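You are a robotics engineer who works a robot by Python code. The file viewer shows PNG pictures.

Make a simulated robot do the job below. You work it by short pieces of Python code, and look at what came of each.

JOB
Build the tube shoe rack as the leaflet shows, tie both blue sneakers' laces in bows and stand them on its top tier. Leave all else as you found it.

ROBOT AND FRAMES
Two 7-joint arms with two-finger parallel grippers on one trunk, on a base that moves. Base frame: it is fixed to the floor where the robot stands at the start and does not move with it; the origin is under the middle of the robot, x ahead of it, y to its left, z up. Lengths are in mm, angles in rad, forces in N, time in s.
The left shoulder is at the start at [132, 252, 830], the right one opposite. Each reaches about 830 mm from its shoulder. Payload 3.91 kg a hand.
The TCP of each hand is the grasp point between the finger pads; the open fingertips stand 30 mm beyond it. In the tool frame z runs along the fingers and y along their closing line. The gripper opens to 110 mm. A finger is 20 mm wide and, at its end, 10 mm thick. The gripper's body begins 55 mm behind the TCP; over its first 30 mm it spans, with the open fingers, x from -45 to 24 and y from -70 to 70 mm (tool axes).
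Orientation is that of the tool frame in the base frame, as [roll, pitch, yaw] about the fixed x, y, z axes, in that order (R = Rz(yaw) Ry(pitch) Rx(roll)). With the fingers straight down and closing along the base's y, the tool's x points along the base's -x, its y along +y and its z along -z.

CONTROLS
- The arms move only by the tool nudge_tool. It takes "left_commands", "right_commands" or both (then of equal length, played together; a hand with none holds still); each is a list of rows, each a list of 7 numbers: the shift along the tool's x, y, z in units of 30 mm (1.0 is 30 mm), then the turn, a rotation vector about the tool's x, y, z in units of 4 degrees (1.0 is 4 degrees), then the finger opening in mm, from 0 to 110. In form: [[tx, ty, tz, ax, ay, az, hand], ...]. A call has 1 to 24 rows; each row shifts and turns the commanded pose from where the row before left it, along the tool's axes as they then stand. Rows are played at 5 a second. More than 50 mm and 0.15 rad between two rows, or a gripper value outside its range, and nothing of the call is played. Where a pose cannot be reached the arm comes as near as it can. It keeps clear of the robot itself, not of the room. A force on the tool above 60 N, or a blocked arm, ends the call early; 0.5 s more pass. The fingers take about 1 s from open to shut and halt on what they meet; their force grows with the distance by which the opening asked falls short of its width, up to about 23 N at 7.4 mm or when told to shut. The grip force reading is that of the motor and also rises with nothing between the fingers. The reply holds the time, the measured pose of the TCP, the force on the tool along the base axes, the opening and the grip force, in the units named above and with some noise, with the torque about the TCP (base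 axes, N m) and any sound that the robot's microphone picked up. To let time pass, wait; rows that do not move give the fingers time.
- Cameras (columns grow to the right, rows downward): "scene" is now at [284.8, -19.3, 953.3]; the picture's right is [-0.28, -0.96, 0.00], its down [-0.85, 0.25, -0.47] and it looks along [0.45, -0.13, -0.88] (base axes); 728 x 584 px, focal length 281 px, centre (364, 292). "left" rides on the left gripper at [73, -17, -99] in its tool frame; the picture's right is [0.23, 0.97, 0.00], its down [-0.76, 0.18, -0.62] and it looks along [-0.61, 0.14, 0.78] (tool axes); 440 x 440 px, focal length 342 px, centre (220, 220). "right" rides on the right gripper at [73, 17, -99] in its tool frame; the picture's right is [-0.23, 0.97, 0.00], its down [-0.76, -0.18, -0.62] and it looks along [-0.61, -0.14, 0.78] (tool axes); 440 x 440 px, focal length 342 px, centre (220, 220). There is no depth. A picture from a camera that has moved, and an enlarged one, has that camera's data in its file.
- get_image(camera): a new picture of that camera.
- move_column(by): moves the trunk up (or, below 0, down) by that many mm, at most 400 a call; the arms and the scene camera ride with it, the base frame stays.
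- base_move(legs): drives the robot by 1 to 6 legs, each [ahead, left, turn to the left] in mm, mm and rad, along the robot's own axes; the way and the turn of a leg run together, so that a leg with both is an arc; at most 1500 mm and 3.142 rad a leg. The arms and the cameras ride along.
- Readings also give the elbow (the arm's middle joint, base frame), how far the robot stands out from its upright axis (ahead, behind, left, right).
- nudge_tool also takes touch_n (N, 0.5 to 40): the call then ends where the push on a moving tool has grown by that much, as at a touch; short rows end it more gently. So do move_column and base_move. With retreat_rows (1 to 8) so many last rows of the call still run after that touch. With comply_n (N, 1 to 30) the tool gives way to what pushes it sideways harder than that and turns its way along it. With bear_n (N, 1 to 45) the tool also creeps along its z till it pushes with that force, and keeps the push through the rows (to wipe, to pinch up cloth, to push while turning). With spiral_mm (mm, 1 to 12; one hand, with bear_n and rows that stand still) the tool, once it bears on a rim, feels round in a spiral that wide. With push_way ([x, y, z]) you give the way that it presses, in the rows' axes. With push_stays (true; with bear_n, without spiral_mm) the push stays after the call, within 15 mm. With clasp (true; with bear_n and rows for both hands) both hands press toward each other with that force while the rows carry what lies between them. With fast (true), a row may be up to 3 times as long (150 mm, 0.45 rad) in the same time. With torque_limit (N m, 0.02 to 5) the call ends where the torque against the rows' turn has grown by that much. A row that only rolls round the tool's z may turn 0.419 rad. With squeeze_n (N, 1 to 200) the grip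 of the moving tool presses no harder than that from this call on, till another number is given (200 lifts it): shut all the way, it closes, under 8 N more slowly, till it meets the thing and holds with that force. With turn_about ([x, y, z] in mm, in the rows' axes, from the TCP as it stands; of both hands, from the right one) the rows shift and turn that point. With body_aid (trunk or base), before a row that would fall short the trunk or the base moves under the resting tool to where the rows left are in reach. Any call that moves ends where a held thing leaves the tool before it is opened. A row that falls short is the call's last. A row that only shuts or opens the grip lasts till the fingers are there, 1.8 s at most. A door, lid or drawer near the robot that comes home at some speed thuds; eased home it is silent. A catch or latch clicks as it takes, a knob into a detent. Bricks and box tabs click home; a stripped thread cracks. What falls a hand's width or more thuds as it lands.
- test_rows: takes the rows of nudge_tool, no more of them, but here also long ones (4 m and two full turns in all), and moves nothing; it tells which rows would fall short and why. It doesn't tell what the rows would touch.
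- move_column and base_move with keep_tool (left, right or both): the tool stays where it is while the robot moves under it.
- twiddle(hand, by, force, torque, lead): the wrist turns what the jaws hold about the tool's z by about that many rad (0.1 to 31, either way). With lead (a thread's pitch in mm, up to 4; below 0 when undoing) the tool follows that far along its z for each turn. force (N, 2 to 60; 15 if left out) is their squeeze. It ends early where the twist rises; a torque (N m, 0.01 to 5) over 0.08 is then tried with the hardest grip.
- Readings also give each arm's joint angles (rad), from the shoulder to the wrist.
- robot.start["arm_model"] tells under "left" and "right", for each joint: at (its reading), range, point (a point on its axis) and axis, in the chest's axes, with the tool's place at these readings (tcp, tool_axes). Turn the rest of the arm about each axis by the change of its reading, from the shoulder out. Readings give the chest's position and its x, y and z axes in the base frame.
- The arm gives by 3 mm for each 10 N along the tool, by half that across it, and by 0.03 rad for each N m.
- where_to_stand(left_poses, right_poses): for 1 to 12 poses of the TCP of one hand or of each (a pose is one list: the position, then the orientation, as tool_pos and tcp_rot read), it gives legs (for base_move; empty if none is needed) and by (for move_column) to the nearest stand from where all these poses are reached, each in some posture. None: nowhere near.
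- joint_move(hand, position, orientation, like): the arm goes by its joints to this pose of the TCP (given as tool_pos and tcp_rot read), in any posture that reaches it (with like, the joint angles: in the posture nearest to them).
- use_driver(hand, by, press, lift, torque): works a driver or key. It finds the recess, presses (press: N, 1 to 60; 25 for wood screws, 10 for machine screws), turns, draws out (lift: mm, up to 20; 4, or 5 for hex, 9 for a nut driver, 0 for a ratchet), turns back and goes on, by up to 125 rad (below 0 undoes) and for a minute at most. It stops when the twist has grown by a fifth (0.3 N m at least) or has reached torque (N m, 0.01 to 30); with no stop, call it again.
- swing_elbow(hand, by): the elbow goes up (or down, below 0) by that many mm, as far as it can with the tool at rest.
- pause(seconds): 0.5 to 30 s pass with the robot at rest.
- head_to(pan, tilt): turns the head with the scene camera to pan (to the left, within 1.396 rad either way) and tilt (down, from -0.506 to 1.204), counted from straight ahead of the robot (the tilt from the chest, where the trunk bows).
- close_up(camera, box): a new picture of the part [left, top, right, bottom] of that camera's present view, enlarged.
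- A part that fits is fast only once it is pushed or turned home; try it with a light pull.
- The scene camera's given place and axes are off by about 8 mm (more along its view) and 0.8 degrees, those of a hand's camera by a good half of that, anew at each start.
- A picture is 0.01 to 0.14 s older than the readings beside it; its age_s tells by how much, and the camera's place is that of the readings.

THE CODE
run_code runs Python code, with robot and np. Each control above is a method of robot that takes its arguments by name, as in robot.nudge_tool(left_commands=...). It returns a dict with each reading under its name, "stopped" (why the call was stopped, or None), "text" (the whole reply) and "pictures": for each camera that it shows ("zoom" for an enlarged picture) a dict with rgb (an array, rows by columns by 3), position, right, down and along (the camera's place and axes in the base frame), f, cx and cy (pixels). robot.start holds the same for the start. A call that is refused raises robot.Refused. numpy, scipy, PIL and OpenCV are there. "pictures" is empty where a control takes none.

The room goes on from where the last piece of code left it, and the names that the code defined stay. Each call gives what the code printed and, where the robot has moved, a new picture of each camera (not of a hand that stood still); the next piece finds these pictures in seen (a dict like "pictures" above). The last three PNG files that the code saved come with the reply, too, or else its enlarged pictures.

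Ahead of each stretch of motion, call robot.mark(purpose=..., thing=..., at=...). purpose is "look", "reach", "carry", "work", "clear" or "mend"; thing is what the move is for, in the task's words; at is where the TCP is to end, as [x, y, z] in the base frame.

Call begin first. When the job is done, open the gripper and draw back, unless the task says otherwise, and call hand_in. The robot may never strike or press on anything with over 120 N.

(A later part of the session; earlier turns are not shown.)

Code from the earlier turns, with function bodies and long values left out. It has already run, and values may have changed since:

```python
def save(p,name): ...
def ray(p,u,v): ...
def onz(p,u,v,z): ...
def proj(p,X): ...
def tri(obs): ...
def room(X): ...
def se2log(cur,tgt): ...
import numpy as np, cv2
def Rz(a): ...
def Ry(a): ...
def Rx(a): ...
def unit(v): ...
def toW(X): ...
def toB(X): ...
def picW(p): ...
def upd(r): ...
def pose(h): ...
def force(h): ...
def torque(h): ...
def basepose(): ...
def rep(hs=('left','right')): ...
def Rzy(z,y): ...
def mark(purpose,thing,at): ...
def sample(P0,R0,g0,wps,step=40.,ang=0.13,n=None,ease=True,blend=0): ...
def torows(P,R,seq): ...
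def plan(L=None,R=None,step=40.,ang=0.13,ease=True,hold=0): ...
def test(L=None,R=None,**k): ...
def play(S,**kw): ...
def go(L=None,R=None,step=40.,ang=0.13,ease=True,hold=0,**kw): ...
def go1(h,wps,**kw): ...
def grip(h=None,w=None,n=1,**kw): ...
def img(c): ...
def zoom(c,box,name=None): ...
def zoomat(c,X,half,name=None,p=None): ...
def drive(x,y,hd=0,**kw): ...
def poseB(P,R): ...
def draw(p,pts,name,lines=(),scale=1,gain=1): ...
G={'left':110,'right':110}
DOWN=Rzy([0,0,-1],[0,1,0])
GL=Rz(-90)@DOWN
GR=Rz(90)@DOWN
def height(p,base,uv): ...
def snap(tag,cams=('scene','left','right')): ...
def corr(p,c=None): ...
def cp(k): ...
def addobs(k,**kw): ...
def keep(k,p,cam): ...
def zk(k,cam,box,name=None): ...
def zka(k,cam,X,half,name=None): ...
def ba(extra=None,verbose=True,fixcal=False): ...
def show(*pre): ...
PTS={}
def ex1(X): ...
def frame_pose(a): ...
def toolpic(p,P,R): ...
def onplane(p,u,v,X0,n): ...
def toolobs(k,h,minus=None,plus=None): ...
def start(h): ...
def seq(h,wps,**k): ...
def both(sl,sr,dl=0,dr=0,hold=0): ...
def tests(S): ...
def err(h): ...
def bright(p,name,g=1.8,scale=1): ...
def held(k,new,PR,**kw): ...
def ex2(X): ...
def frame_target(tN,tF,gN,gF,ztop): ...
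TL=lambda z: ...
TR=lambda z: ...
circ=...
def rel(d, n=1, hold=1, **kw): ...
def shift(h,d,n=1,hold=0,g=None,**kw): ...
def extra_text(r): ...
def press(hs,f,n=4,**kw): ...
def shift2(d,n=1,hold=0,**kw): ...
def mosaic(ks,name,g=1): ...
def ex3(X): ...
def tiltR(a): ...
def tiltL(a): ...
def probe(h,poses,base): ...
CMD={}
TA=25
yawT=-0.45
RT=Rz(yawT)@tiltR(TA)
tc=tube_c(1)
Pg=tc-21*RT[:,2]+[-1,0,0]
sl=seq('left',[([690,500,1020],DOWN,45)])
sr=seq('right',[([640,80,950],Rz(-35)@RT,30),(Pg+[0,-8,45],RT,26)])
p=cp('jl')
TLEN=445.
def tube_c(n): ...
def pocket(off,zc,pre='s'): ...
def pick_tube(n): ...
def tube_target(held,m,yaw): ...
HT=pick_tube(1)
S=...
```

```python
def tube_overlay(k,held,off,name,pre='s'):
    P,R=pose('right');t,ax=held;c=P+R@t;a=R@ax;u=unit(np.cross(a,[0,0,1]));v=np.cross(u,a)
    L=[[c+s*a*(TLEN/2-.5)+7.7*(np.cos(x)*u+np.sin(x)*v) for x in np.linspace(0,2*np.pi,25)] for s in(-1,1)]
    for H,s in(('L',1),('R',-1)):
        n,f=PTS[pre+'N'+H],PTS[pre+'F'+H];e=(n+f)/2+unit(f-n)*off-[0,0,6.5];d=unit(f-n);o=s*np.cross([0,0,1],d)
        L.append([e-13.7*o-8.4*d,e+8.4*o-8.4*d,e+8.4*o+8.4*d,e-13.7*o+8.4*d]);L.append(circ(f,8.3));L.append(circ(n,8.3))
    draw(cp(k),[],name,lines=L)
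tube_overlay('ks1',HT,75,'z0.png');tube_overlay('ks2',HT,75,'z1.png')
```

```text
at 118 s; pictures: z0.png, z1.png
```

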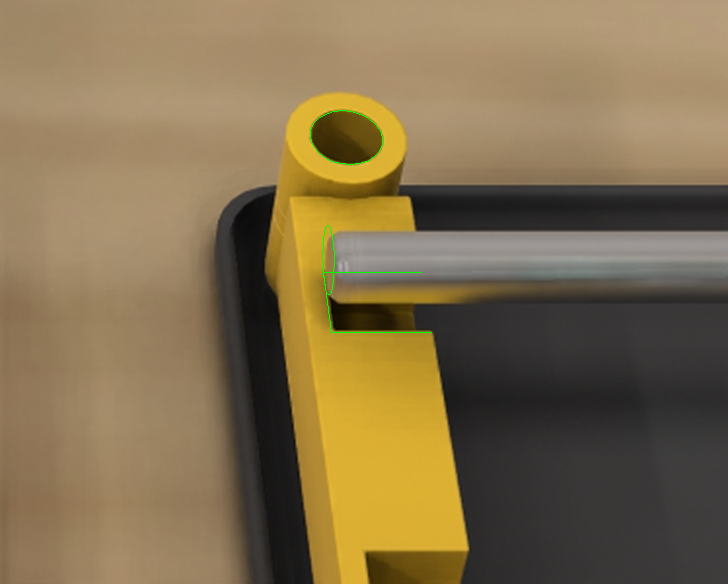

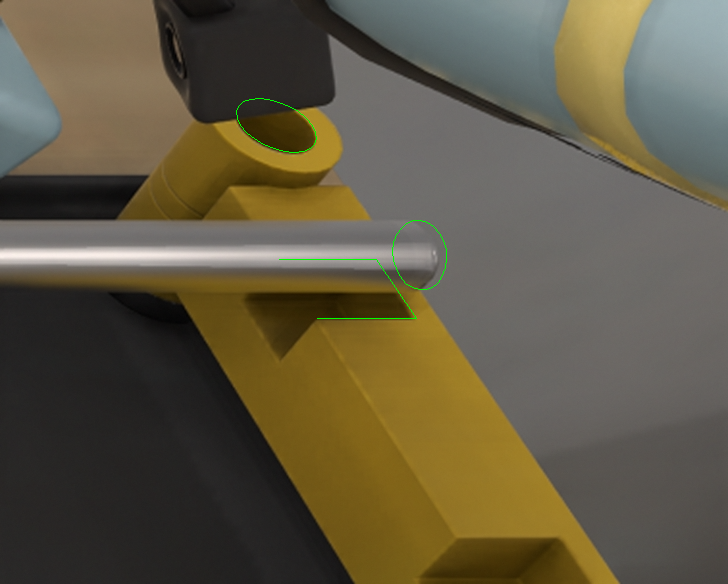

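```python
def lower_tube(held,off,zc,pre='s'):
    m,yw=pocket(off,zc+17,pre);Q,M=tube_target(held,m,yw)
    rel({'right':(Q,M)},hold=1);err('right')
    P,R=pose('right');e=Q-P
    r=shift('right',[e[0]*.7,e[1]*.7,-21+e[2]],n=6,touch_n=5)
    P,R=pose('right');c=P+R@held[0];print('tube centre',c,'want',m[:2],zc,'F',force('right'),'T',np.round(torque('right'),2));return c[2]-zc
dz=lower_tube(HT,75,831.8)
zka('ks1','scene',pocket(75,840)[0]+[0,215,0],25);zka('ks2','scene',pocket(75,840)[0]+[0,-215,0],25)
tube_overlay('ks1',HT,75,'z0.png');tube_overlay('ks2',HT,75,'z1.png')
```

```text
right err [ 0.1  0.5 -0.9] mrad [ 4.  -0.5 -2.6]
STOPPED: stopped in row 5 (right hand): the force on the tool changed by as much as was asked; the commanded pose now lies on the row's line, as far along as the tool got
tube centre [ 910.1 -275.6  838.6] want [ 909.7 -275.7] 831.8 F [-0.4  1.5 -0.8] T [ 0.1 -0.  -0.1]
at 120 s; pictures: scene, right, z0.png, z1.png
```

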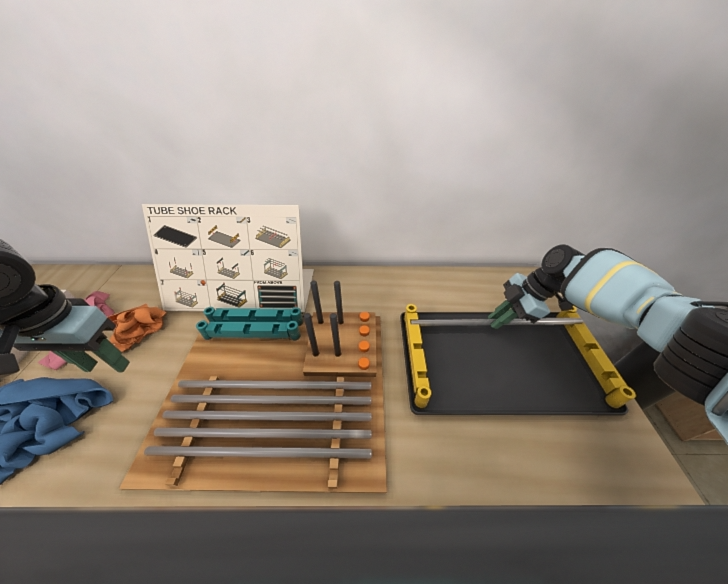

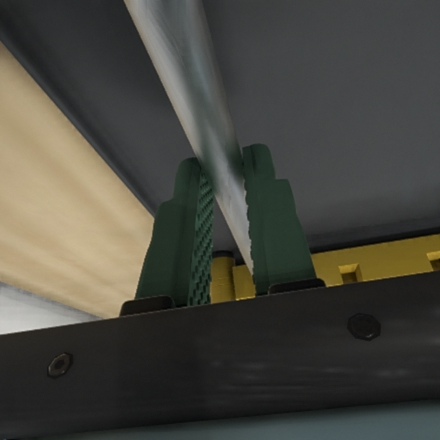

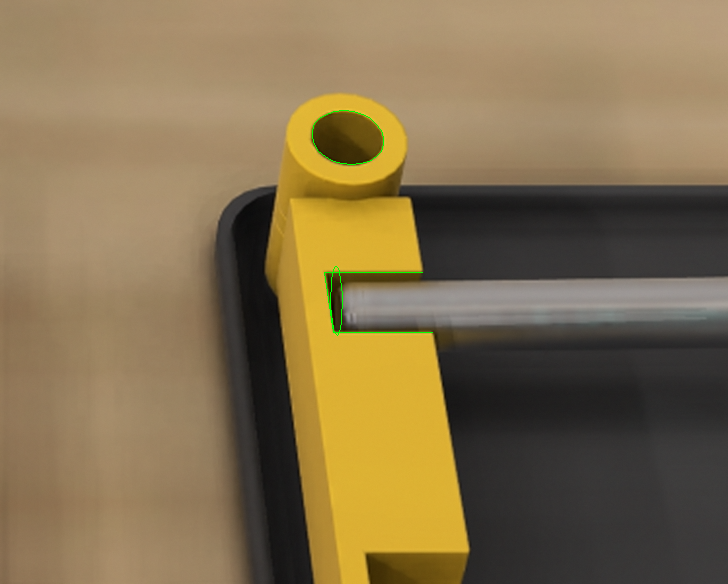

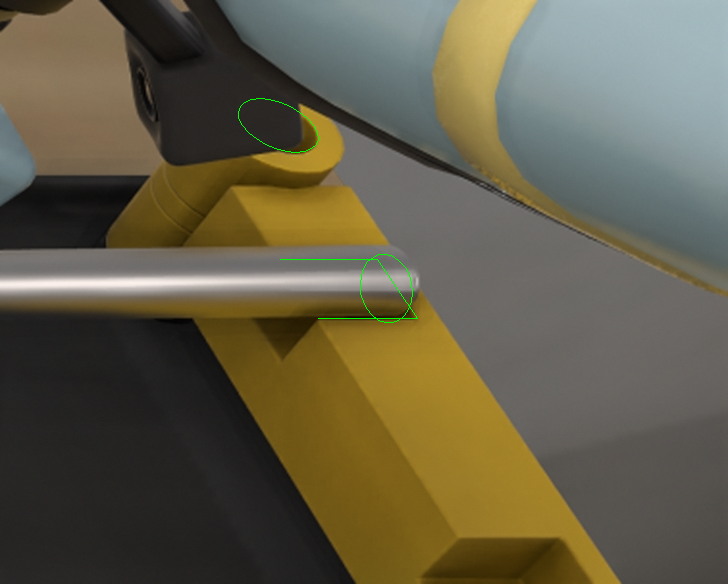

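```python
shift('right',[0,2.2,0.5],n=1,hold=1);rep('right')
r=shift('right',[0,0,-10],n=4,touch_n=8);rep('right')
P,R=pose('right');print(P+R@HT[0])
zka('ks1','scene',pocket(75,840)[0]+[0,215,0],25);zka('ks2','scene',pocket(75,840)[0]+[0,-215,0],25)
tube_overlay('ks1',HT,75,'z0.png');tube_overlay('ks2',HT,75,'z1.png')
```

```text
right P [ 911.5 -281.4  857.9] z [-0.001, 0.427, -0.904] y [-1.0, -0.005, -0.001] F [-0.5  0.1 -0.8] T [0.02, 0.01, -0.02] w 15.0 gf 22.9 q [1.35, 0.6, -1.46, 0.65, 1.93, -1.24, -1.68]
t 121.7 stopped None []
right P [ 909.9 -280.6  851.5] z [0.002, 0.43, -0.903] y [-1.0, -0.003, -0.004] F [-2.  -0.1  6.5] T [0.15, 0.09, 0.0] w 15.0 gf 23.5 q [1.34, 0.58, -1.45, 0.61, 1.93, -1.24, -1.7]
t 122.8 stopped None []
[ 910.  -273.8  832. ]
at 123 s; pictures: scene, right, z0.png, z1.png
```

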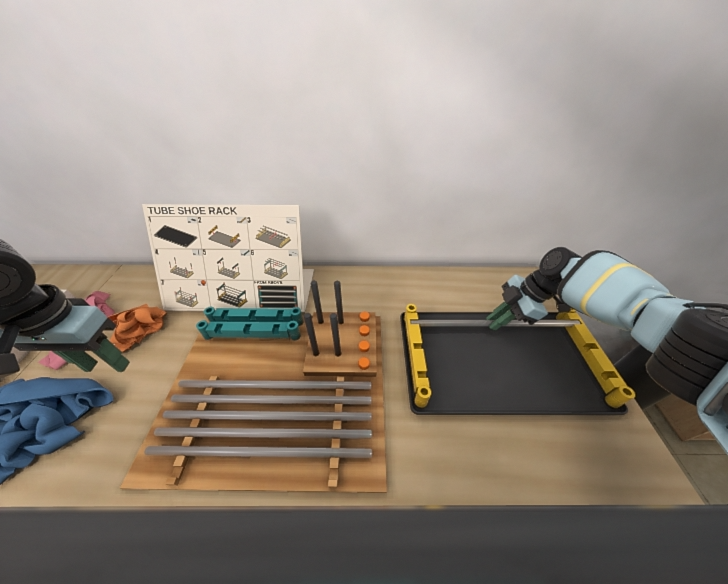

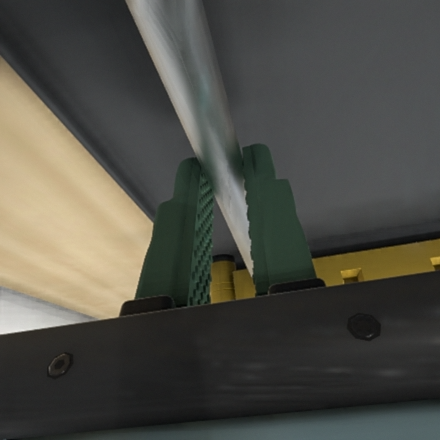

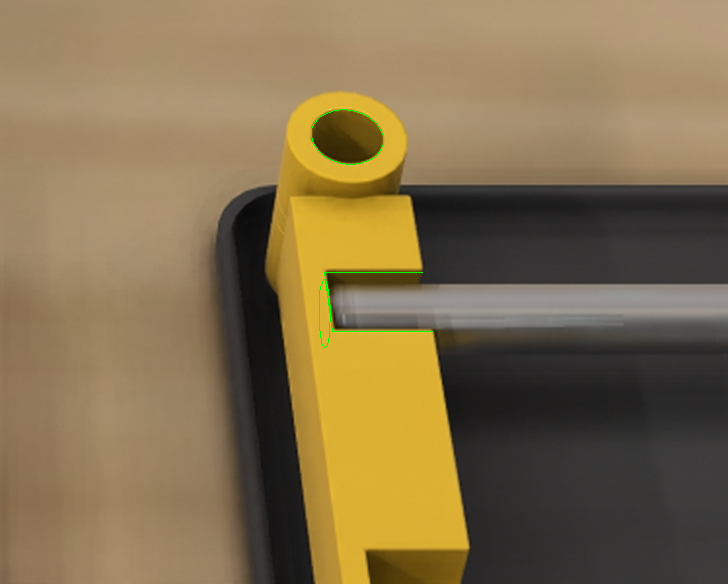

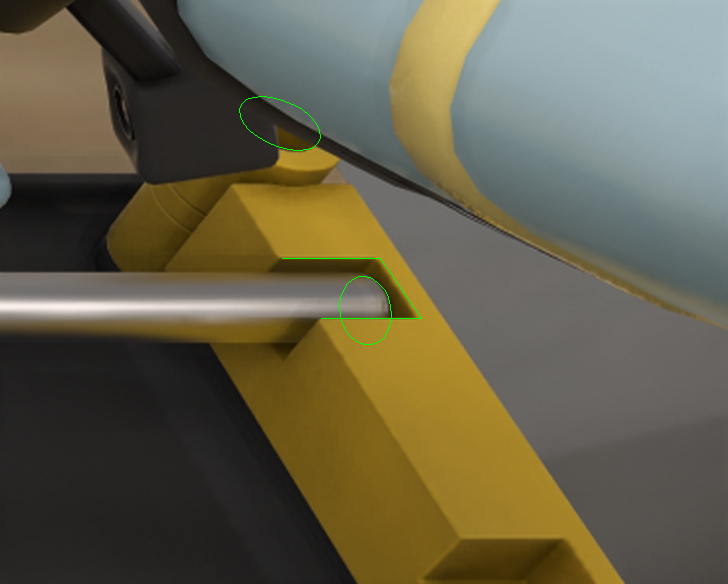

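```python
def release_and_next(n,zsafe=915):
    mark('clear','tube',pose('right')[0]+[0,-10,50])
    grip('right',28);CMD['right']=None
    P,R=pose('right');Pg=tube_c(n)-21*RT[:,2]+[-0.7,0,0]
    S=plan(R=[(P+[0,-8,45],R,28),([(P[0]+Pg[0])/2-40,-100,max(zsafe,P[2]+55)],RT,26),([Pg[0]+5,170,zsafe-15],RT,26),(Pg+[0,-6,35],RT,26)],hold=1)
    mark('reach','tube',Pg)
    if not tests(S): return False
    play(S);return True
def carry_tube(HT,off,zc,pre='s',zsafe=910):
    m,yw=pocket(off,zc+21,pre);Q,M=tube_target(HT,m,yw);P,R=pose('right');CMD['right']=None
    S=plan(R=[(P+[0,-5,50],R,0),([min(P[0]+15,690),100,zsafe],R,0),([min(720,Q[0]-20),-190,max(zsafe,Q[2]+35)],M,0),(Q+[-15,0,30],M,0),(Q,M,0)],hold=1)
    if not tests(S): return False
    mark('carry','tube',Q-[0,0,21]);play(S);return True
def pocket(off,zc,pre='s'):
    E=[]
    for H in 'LR':
        n,f=PTS[pre+'N'+H],PTS[pre+'F'+H];E.append((n+f)/2+unit(f-n)*off)
    m=(E[0]+E[1])/2+[0,1.3,0];m[2]=zc;d=E[0]-E[1]
    return m,np.degrees(np.arctan2(d[1],d[0]))-90
def lower_tube(held,off,zc,pre='s'):
    m,yw=pocket(off,zc+17,pre);Q,M=tube_target(held,m,yw)
    rel({'right':(Q,M)},hold=1);err('right')
    P,R=pose('right');e=Q-P
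    r=shift('right',[e[0]*.7,e[1]*.7,-20+e[2]],n=6,touch_n=8)
    P,R=pose('right');c=P+R@held[0];print('tube centre',c,'want',m[:2],zc,'F',force('right'),'T',np.round(torque('right'),2));return c[2]-zc
def tube_look(off,pre='s'):
    z=PTS[pre+'NL'][2]-5
    zka('ks1','scene',pocket(off,z,pre)[0]+[0,215,0],25);zka('ks2','scene',pocket(off,z,pre)[0]+[0,-215,0],25)
    tube_overlay('ks1',HT,off,'z0.png',pre);tube_overlay('ks2',HT,off,'z1.png',pre)
if release_and_next(2):
    HT=pick_tube(2)
    if HT is not None and carry_tube(HT,0,831.8):
        dz=lower_tube(HT,0,831.8);tube_look(0)
```

```text
every row is in reach
right P [612.  263.7 826.8] z [0.005, 0.426, -0.905] y [-1.0, 0.004, -0.003] F [-0.   1.1  0. ] T [-0.03, 0.0, 0.01] w 14.8 gf 22.7 q [1.15, -0.11, -1.74, 1.47, 0.92, -1.0, 0.13]
t 130.4 stopped None []
every row is in reach
right err [ 1.3 -0.8 -0.8] mrad [ 4.  -7.7  1. ]
tube centre [ 832.8 -273.7  831.5] want [ 834.7 -274.7] 831.8 F [ 1.4 -0.8  1.7] T [ 0.  -0.  -0.1]
at 137 s; pictures: scene, right, z0.png, z1.png
```

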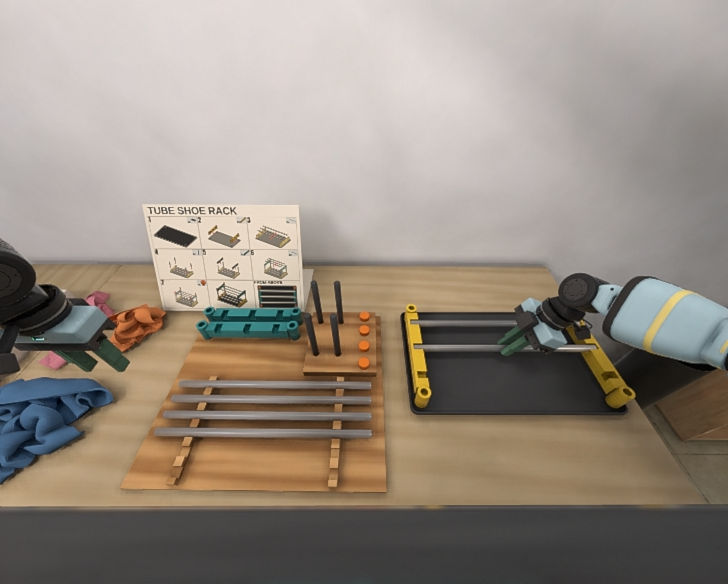

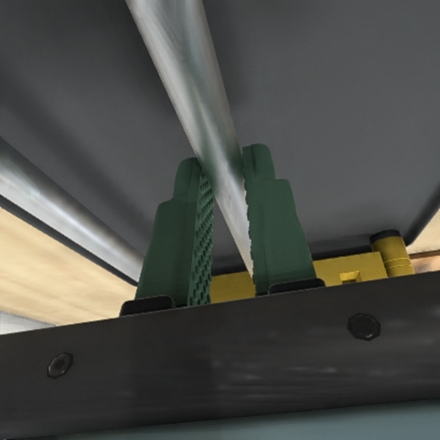

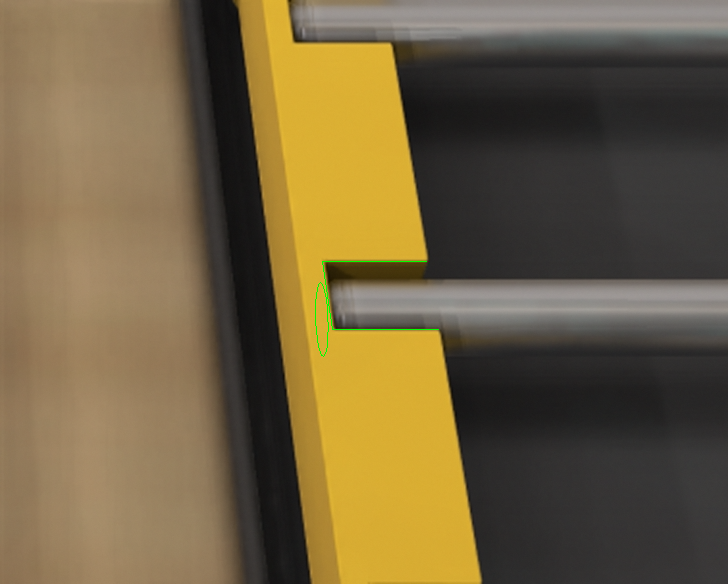

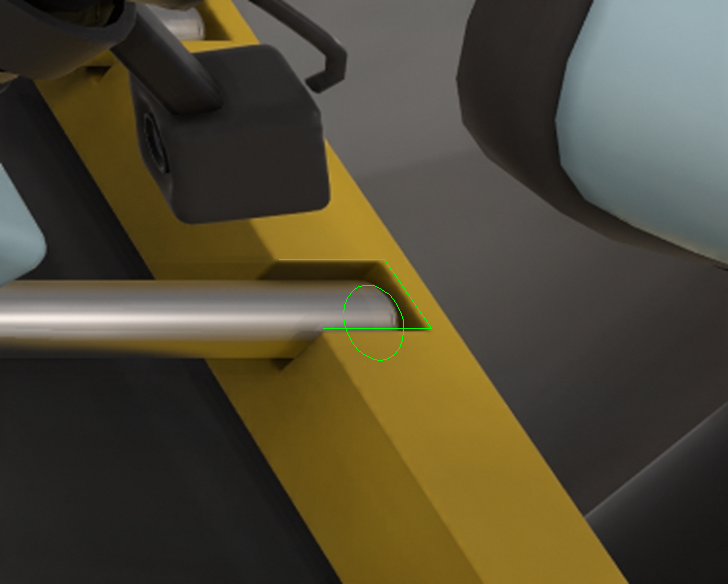

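```python
if release_and_next(3):
    HT=pick_tube(3)
    if HT is not None and carry_tube(HT,-75,831.8):
        dz=lower_tube(HT,-75,831.8);tube_look(-75)
```

```text
every row is in reach
right P [644.1 268.2 825.9] z [0.004, 0.426, -0.905] y [-1.0, 0.012, 0.001] F [ 0.5 -0.3 -0.3] T [0.01, -0.04, -0.08] w 14.8 gf 23.1 q [1.18, -0.13, -1.73, 1.36, 1.01, -0.96, 0.04]
t 143.9 stopped None []
every row is in reach
right err [-0.1 -0.2  1.5] mrad [1.  0.5 0.9]
tube centre [ 760.7 -275.4  831. ] want [ 759.7 -275. ] 831.8 F [-1.2 -1.2  4.9] T [ 0.1  0.  -0. ]
at 150 s; pictures: scene, right, z0.png, z1.png
```

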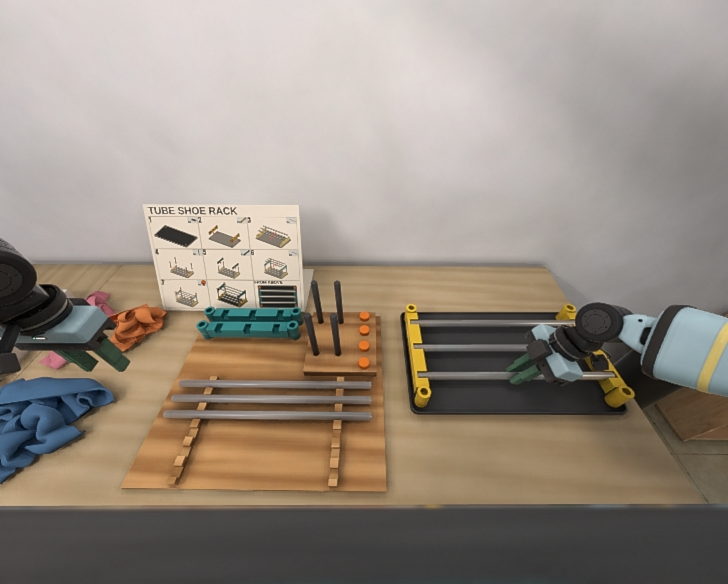

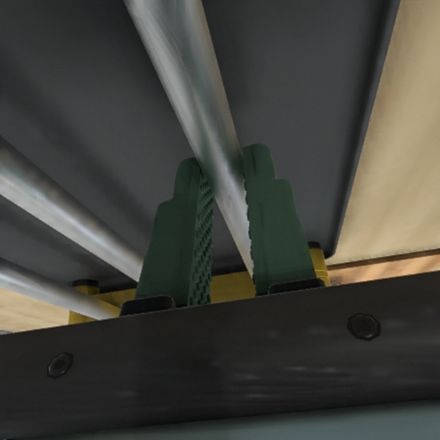

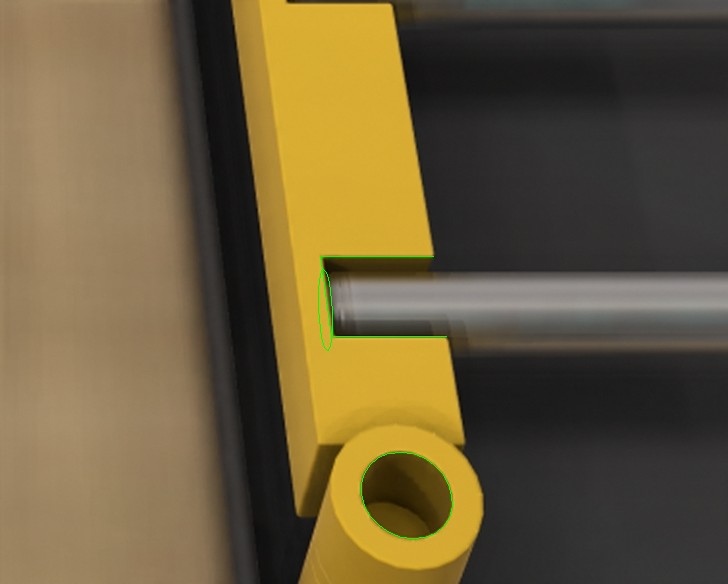

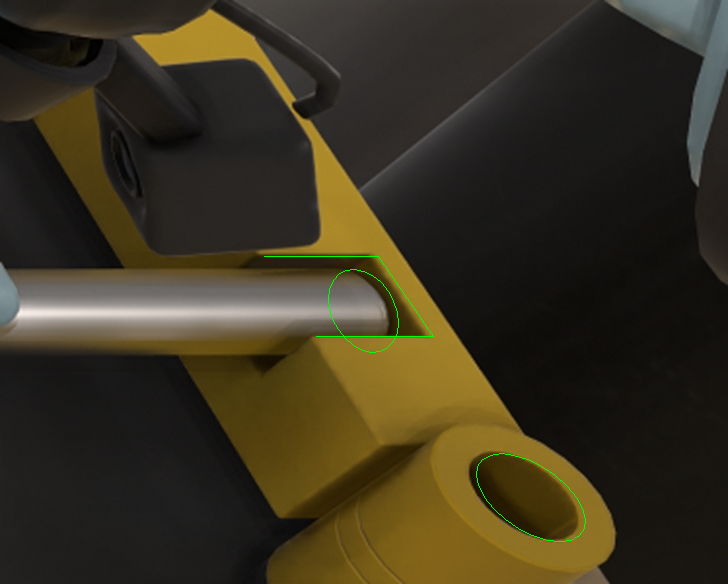

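```python
def fwd(yaw,tilt): return Rz(yaw)@Ry(-tilt)@DOWN
for n in('P3','P4'):
    probe('right',[([760,-100,1040],fwd(20,20)),(PTS[n]+[0,0,50],fwd(30,20)),(PTS[n]+[0,0,-15],fwd(30,20)),(PTS[n]+[0,0,70],fwd(30,20)),([952,-60,1040],fwd(10,20)),([952,-60,970],fwd(10,20)),([953,-490,1040],fwd(-25,20)),([953,-490,970],fwd(-25,20))],basepose()[:2])
mark('clear','tube',pose('right')[0]+[0,-10,50])
grip('right',28);CMD['right']=None
P,R=pose('right');RP=fwd(28,20)
S=plan(R=[(P+[0,-8,45],R,28),([800,-100,990],fwd(55,22),36),(PTS['P4']+[-30,-20,60],RP,36),(PTS['P4']+[-6,-3,42],RP,36)],hold=1)
if tests(S):
    mark('reach','post',PTS['P4']-[0,0,15]);play(S);rep('right');err('right');snap('m',('scene','right'))
    zk('mr1','right',[100,0,400,300],'z0.png');zk('ms1','scene',[390,290,650,420],'z1.png')
```

```text
[336.8  65.6] right hand would fall short: row 3 (row 3: the arm would meet the robot's body; short by 11.0 mm and 0.0 rad; another posture of the arm reaches the last pose; with body_aid the robot looks for a place from which the rows are in reach)
[336.8  65.6] every row is in reach
every row is in reach
right P [923.3 131.  994.7] z [0.301, 0.157, -0.941] y [-0.47, 0.882, -0.003] F [-1.  -1.3 -0.2] T [0.01, -0.04, -0.03] w 36.2 gf 0.1 q [1.6, -0.03, -1.56, 0.97, 1.25, -1.21, 0.56]
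t 154.8 stopped None []
right err [-0.8  1.5 -6.7] mrad [-4.4  1.1  1. ]
at 155 s; pictures: scene, right, z0.png, z1.png
```

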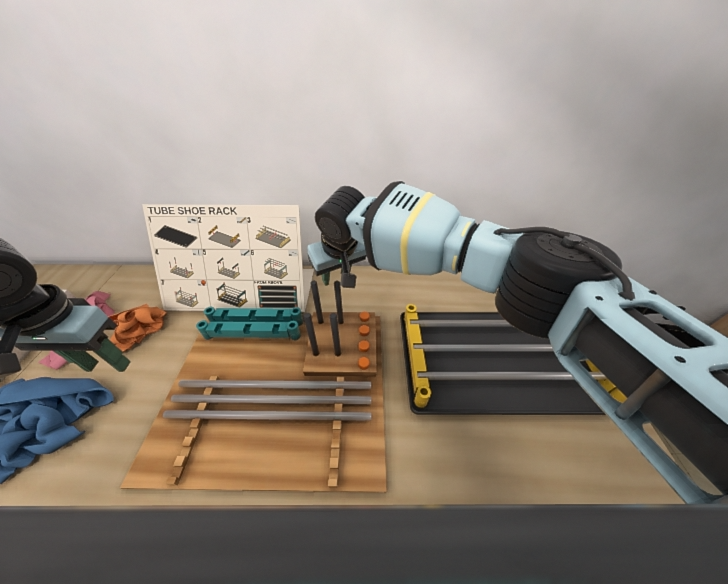

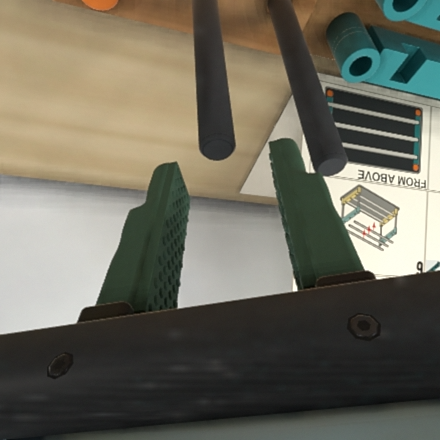

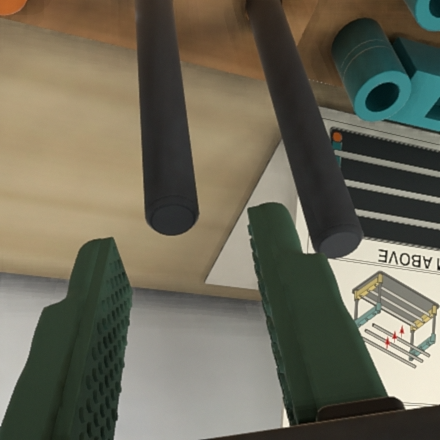

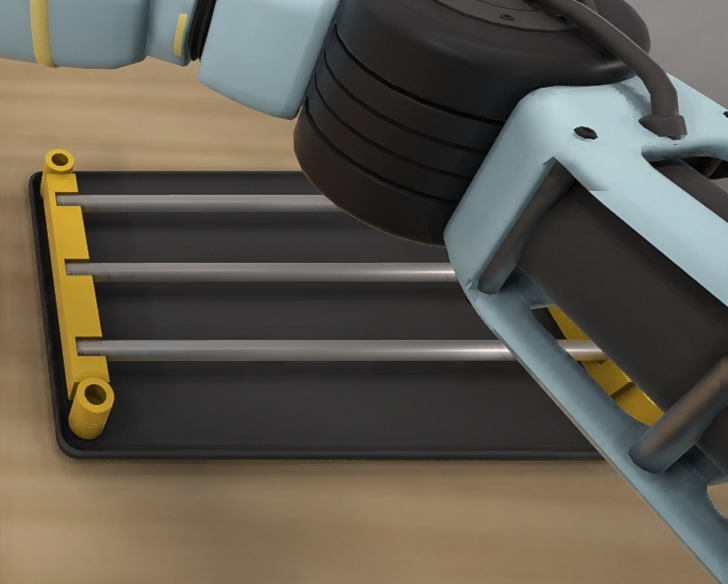

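```python
addobs('mr1',P4=(173,219),P3=(341,244),T2R=(383,98))
addobs('ms1',sFL=(59,160),sNL=(95,393))
ba(ex3,verbose=False);show('P','s')
PT=14
def pick_post(n,yaw,h='right'):
    R=fwd(yaw,PT);Pg=PTS[n]+[0,0,-12];CMD[h]=None
    r=go1(h,[(Pg+[0,0,25],R,36),(Pg,R,36)],step=20,touch_n=6,hold=1)
    if r['stopped']: rep(h);return None
    grip(h,0);rep(h);P,R=pose(h)
    t=R.T@(PTS[n]-P);print('top in tool',t);t[1]=0;ax=R.T@np.array([0,0,-1.]);ax[1]=0
    return t,unit(ax)
def post_target(held,X,yaw,L=165):
    t,ax=held;Mt=np.column_stack([ax,[0,1,0],np.cross(ax,[0,1,0])])
    a=np.array([0,0,-1.]);y=Rz(yaw)@np.array([0,1.,0]);R=np.column_stack([a,y,np.cross(a,y)])@Mt.T
    return np.array(X)-R@(t+ax*L),R
HPo=pick_post('P4',28)
if HPo is not None:
    Q,M=post_target(HPo,PTS['sFR']+[0,0,12],-25);P,R=pose('right');CMD['right']=None
    S=plan(R=[(P+[0,0,40],R,0),(P+[-10,-25,95],R,0),([920,-380,1045],fwd(-15,PT),0),(Q+[0,0,15],M,0),(Q,M,0)],hold=1)
    if tests(S):
        mark('carry','post',Q-[0,0,35]);play(S);rep('right');err('right');snap('n',('scene','right'))
        zk('nr1','right',[140,0,260,120],'z0.png');zka('ns1','scene',PTS['sFR']+[0,0,10],25,'z1.png')
```

```text
resid ar1 Y2R [0.5 1.7]
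resid b1z P4 [ 1.7 -0.7]
resid cs1 gNL [ 1.6 -1. ]
cost 76.9 n 141
P1 [830.  187.8 959.8] +- [1.1 0.5 1.2]
P2 [830.7 132.3 958.7] +- [1.1 0.5 1.2]
P3 [929.6 187.2 960.6] +- [0.8 0.5 0.9]
P4 [932.  131.5 958. ] +- [1.  0.5 1.1]
sFL [952.1 -60.2 844.9] +- [0.7 0.6 1.1]
sFR [ 953.8 -490.9  844.9] +- [0.8 0.8 1.1]
sNL [715.8 -61.1 845.1] +- [0.6 0.4 1.1]
sNR [ 717.5 -491.9  844.9] +- [0.7 0.6 1.2]
right P [931.4 131.  948.9] z [0.219, 0.114, -0.969] y [-0.47, 0.883, -0.003] F [-0.3  0.3 -0.3] T [0.03, -0.01, 0.01] w 15.0 gf 22.8 q [1.53, -0.17, -1.54, 0.66, 1.29, -1.21, 0.38]
t 157.9 stopped None []
top in tool [-3.1  0.1 -8.6]
every row is in reach
right P [ 952.6 -488.8 1013.9] z [0.218, -0.101, -0.971] y [0.422, 0.906, 0.001] F [-0.1 -0.   0.5] T [0.01, -0.0, 0.0] w 15.0 gf 23.3 q [1.63, 0.75, -1.48, 0.58, 1.44, -1.27, 0.28]
t 162.2 stopped None []
right err [-0.4  1.7  1. ] mrad [3.1 5.2 0.4]
at 162 s; pictures: scene, right, z0.png, z1.png
```

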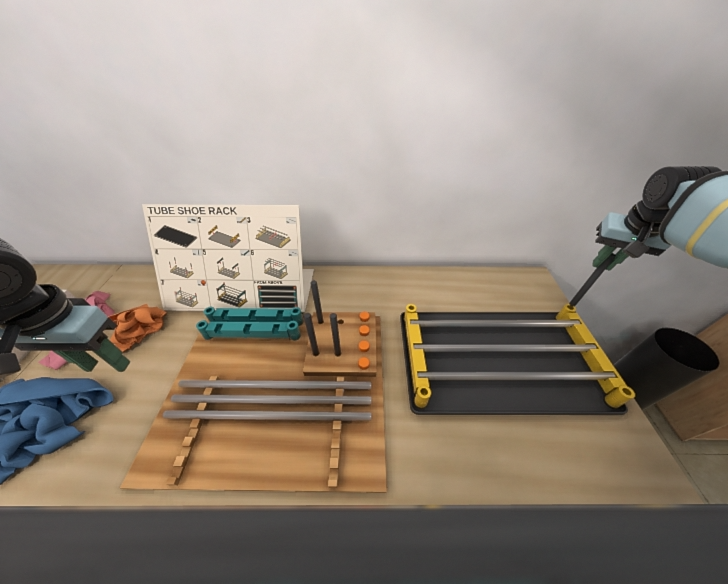

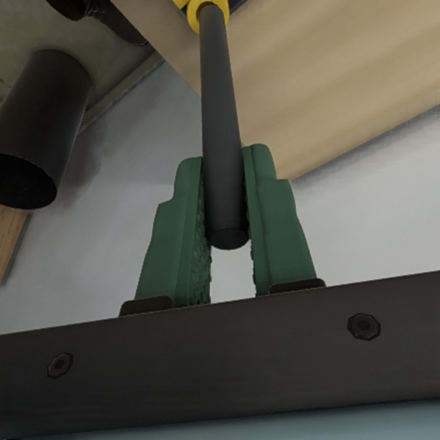

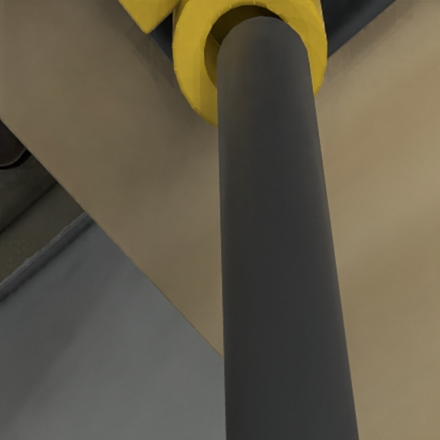

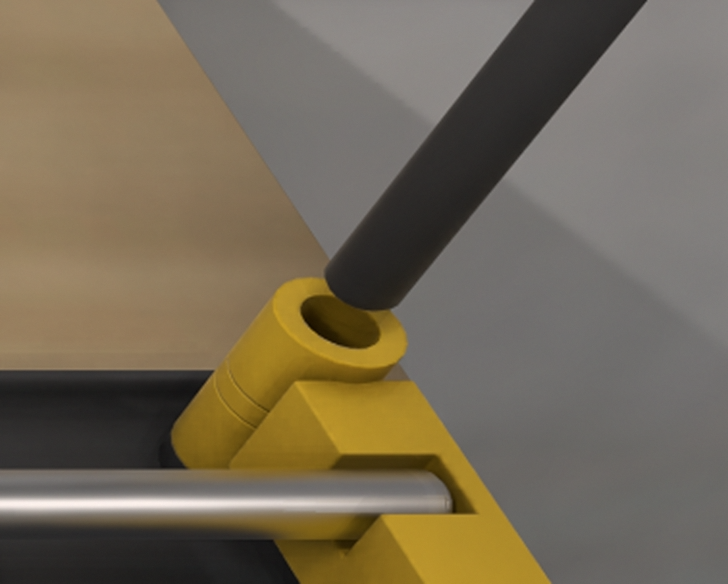

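```python
a,e1=tri([(cp('ns1'),362,284),(cp('nr1'),262,61)]);b,e2=tri([(cp('ns1'),341,321),(cp('nr1'),250,53)])
print(a,e1,b,e2,a-b,PTS['sFR'])
P,R=pose('right');t,ax=HPo;print('model foot',P+R@(t+ax*165),'len',np.linalg.norm(a-(P+R@t)))
draw(cp('ns1'),[],'z0.png',lines=[circ(a,7.7),circ(b,8.3),circ(b,13.7)]);draw(cp('nr1'),[],'z1.png',lines=[circ(a,7.7),circ(b,8.3),circ(b,13.7)])
```

```text
[ 951.9 -488.7  858.6] [1.3, 1.3] [ 954.4 -493.   842.9] [1.0, 1.0] [-2.6  4.4 15.7] [ 953.8 -490.9  844.9]
model foot [ 952.6 -488.7  858. ] len 164.38840653388553
at 162 s; pictures: z0.png, z1.png
```

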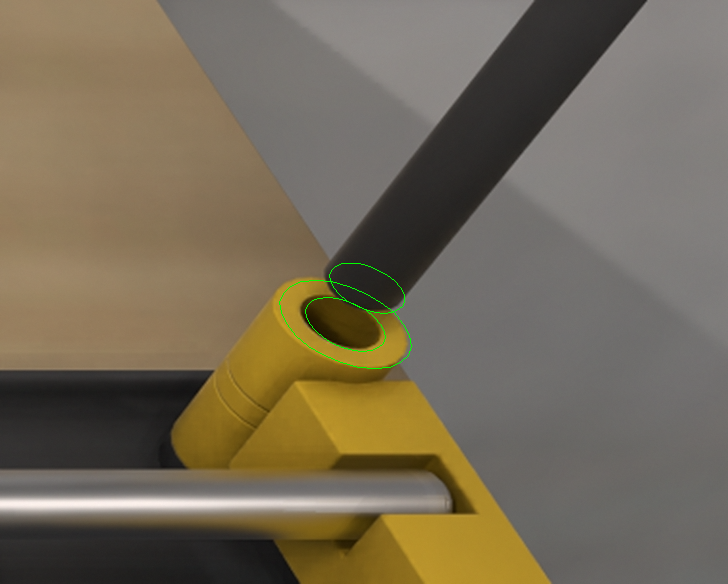

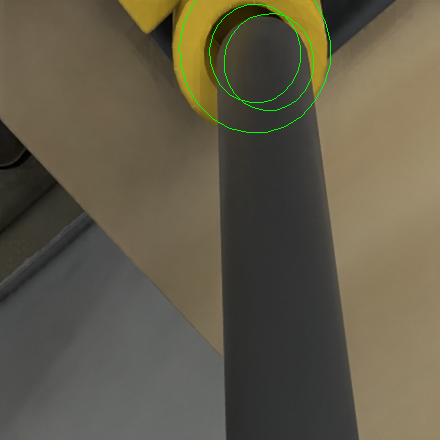

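```python
zf=(P+R@(t+ax*165))[2]
o1=onz(cp('nr1'),262,61,zf)-onz(cp('nr1'),250,53,845);o2=onz(cp('ns1'),362,284,zf)-onz(cp('ns1'),341,321,845);print(o1,o2)
off=(o1*.65+o2*.35)
def insert(h,dxy,drop_to,L,tip,zhole,f=6):
    # trim, then go down; tip = point in the tool frame
    P,R=pose(h);z=(P+R@tip)[2];tgt=P+[dxy[0],dxy[1],zhole+4-z]
    rel({h:(tgt,R)},hold=1);P1,R1=pose(h);e=(tgt+R@tip)-(P1+R1@tip);print('left over',e)
    if np.linalg.norm(e[:2])>0.9:
        shift(h,[e[0]*.8,e[1]*.8,0],hold=1);P1,R1=pose(h);e=(tgt+R@tip)-(P1+R1@tip);print('left over',e)
    r=shift(h,[e[0]*.5,e[1]*.5,-(4+L)+e[2]],n=max(3,int(L/4)),touch_n=f)
    P1,R1=pose(h);X=P1+R1@tip;print('tip',X,'aim',(tgt+R@tip)[:2],'F',force(h));return X
mark('work','post into its socket',P-[0,0,35])
X=insert('right',-off[:2],None,27,t+ax*165,845)
```

```text
[-1.9  3.7 13. ] [ 0.1  1.9 13. ]
left over [ 0.1  0.5 -0.1]
STOPPED: stopped in row 6 (right hand): the force on the tool changed by as much as was asked; the commanded pose now lies on the row's line, as far along as the tool got
tip [ 955.7 -492.5  821.8] aim [ 953.8 -491.7] F [ 0.5 -0.   0.6]
at 165 s; pictures: scene, right
```

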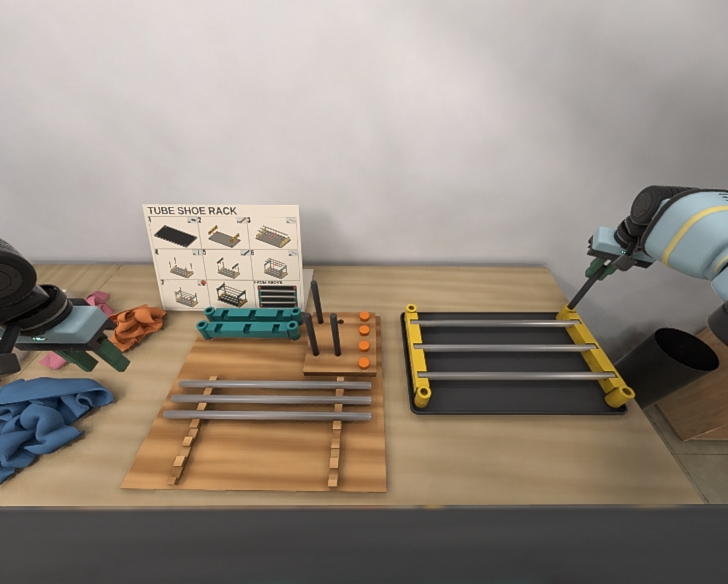

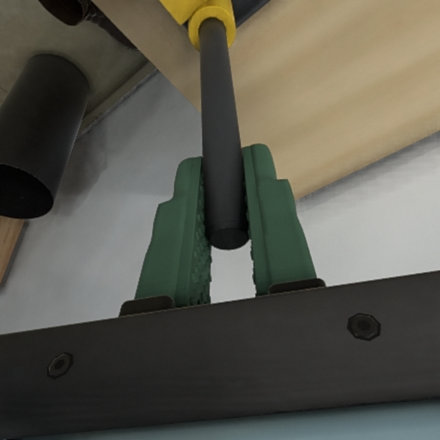

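```python
def seat_and_leave(h,f=15,w=36,thing='post'):
    P0,R=pose(h)
    r=shift(h,[0,0,-f*0.3],n=2,hold=1);print('pressed',pose(h)[0]-P0,force(h));extra_text(r)
    shift(h,[0,0,f*0.3-.5],n=1)
    mark('clear',thing,P0+[0,0,60]);grip(h,w);CMD[h]=None
seat_and_leave('right')
P,R=pose('right')
go(R=[(P+[-8,3,45],R,36),([860,-200,1050],fwd(10,PT),36)])
mark('reach','post',PTS['P3']-[0,0,12])
drive(340,140,0);CMD={}
RP=fwd(30,PT)
S=plan(R=[(PTS['P3']+[-25,-30,70],RP,36),(PTS['P3']+[-4,-2,48],RP,36)],hold=1)
T={'right':S['right']+[(PTS['P3']+[0,0,-12],RP,36)]}
if tests(T):
    play(S);rep('right');snap('o',('scene','right'))
    zk('or1','right',[100,0,400,300]);draw(cp('or1'),[],'z0.png',lines=[circ(PTS['P3'],7)],scale=2)
```

```text
pressed [-0.3  0.3 -0.2] [0.2 0.7 9.2]
base [337.  137.1] 0.49 None [557.0, 280.0, 647.0, 555.0]
every row is in reach
right P [ 926.   182.  1009.6] z [0.213, 0.124, -0.969] y [-0.496, 0.869, 0.003] F [ 0.1 -0.5 -0.9] T [-0.04, 0.02, 0.0] w 36.0 gf 0.1 q [1.62, -0.02, -1.52, 0.93, 1.33, -1.31, 0.44]
t 174.1 stopped None []
at 174 s; pictures: scene, right, left, z0.png
```

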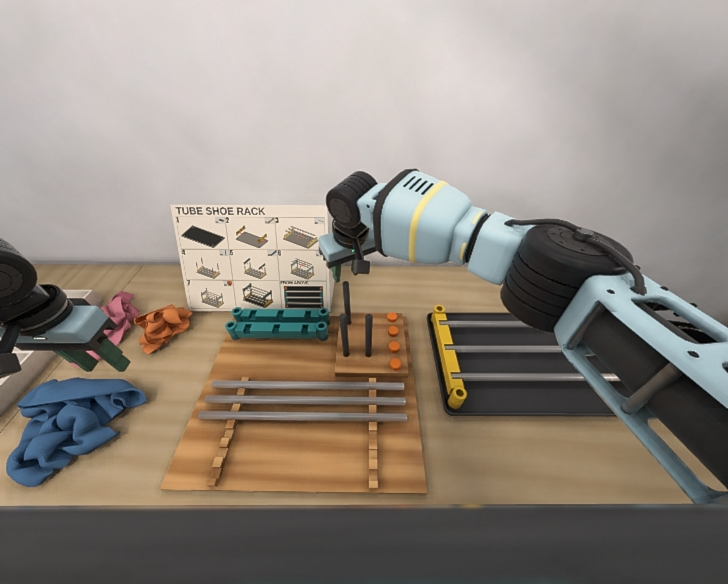

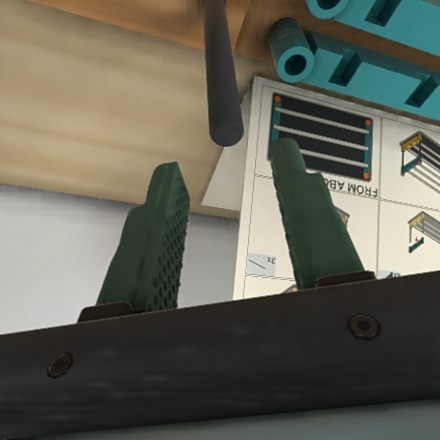

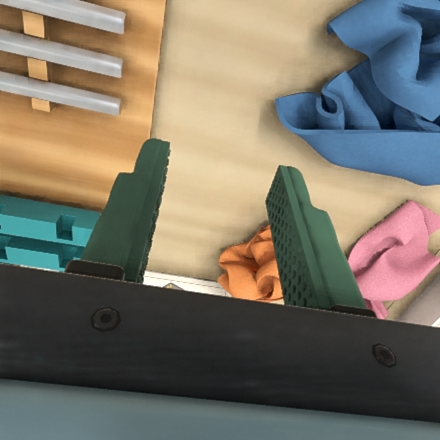

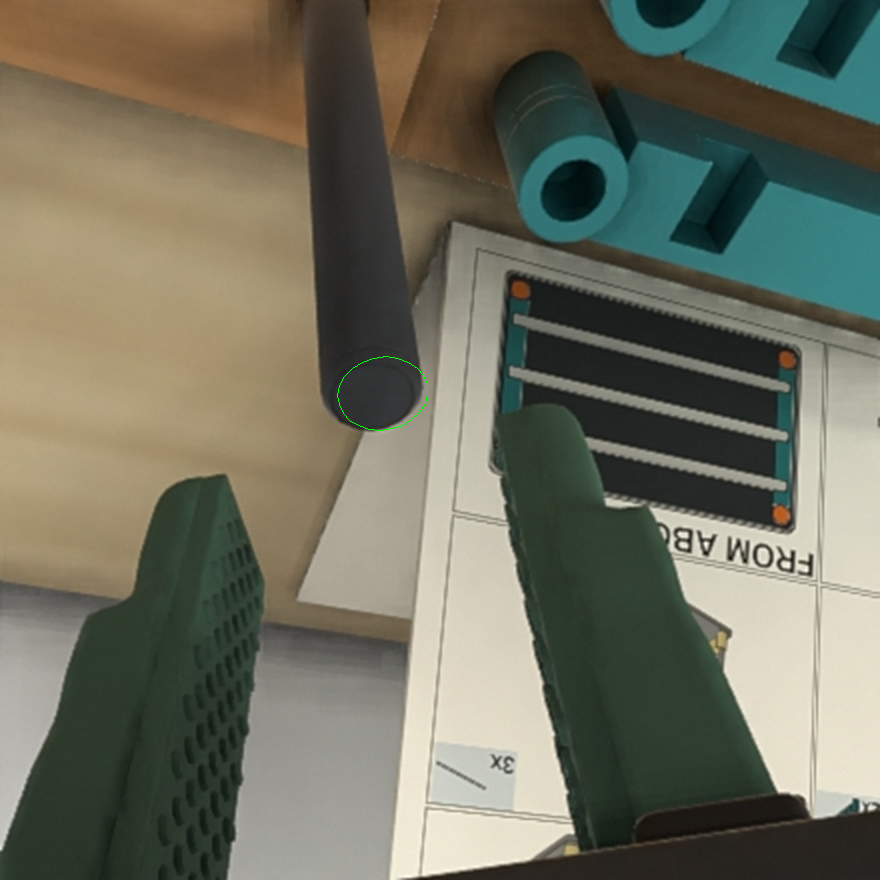

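```python
PTS['P3']=onz(cp('or1'),373/2,398/2,959.5);print(PTS['P3'])
def carry_post(held,sock,yaw,via=()):
    Q,M=post_target(held,PTS[sock]+[0,0,12],yaw);P,R=pose('right');CMD['right']=None
    S=plan(R=[(P+[0,0,40],R,0),(P+[-3,-20,85],R,0)]+list(via)+[(Q+[0,10,18],M,0),(Q,M,0)],hold=1)
    if not tests(S): return False
    mark('carry','post',Q-[0,0,35]);play(S);rep('right');err('right')
    zk('nr1','right',[140,0,260,120]);zka('ns1','scene',PTS[sock]+[0,0,10],25)
    P,R=pose('right');t,ax=held;a=P+R@(t+ax*165);b=PTS[sock];print('model foot-hole',a-b)
    draw(cp('ns1'),[],'z0.png',lines=[circ(a,7.7),circ(b,8.3),circ(b,13.7)]);draw(cp('nr1'),[],'z1.png',lines=[circ(a,7.7),circ(b,8.3),circ(b,13.7)],scale=2)
    return True
HPo=pick_post('P3',30)
if HPo is not None: carry_post(HPo,'sFL',5)
```

```text
[931.4 186.3 959.5]
right P [932.6 187.9 947.6] z [0.205, 0.115, -0.972] y [-0.503, 0.864, -0.003] F [-0.1 -0.3  0.3] T [0.0, 0.01, 0.02] w 15.0 gf 23.3 q [1.52, -0.1, -1.53, 0.74, 1.28, -1.22, 0.35]
t 177.8 stopped None []
top in tool [ -1.   -0.8 -12. ]
every row is in reach
right P [ 951.2  -62.  1011.1] z [0.235, 0.023, -0.972] y [-0.092, 0.996, 0.002] F [ 0.1  0.  -0.7] T [-0.0, 0.01, -0.01] w 15.0 gf 22.9 q [1.61, 0.51, -1.48, 1.23, 1.3, -1.35, 0.65]
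t 180.4 stopped None []
right err [-2.7 -1.9  1.1] mrad [ 1.6 -0.9  5. ]
model foot-hole [-2.5 -1.6 13.1]
at 180 s; pictures: scene, right, z0.png, z1.png
```

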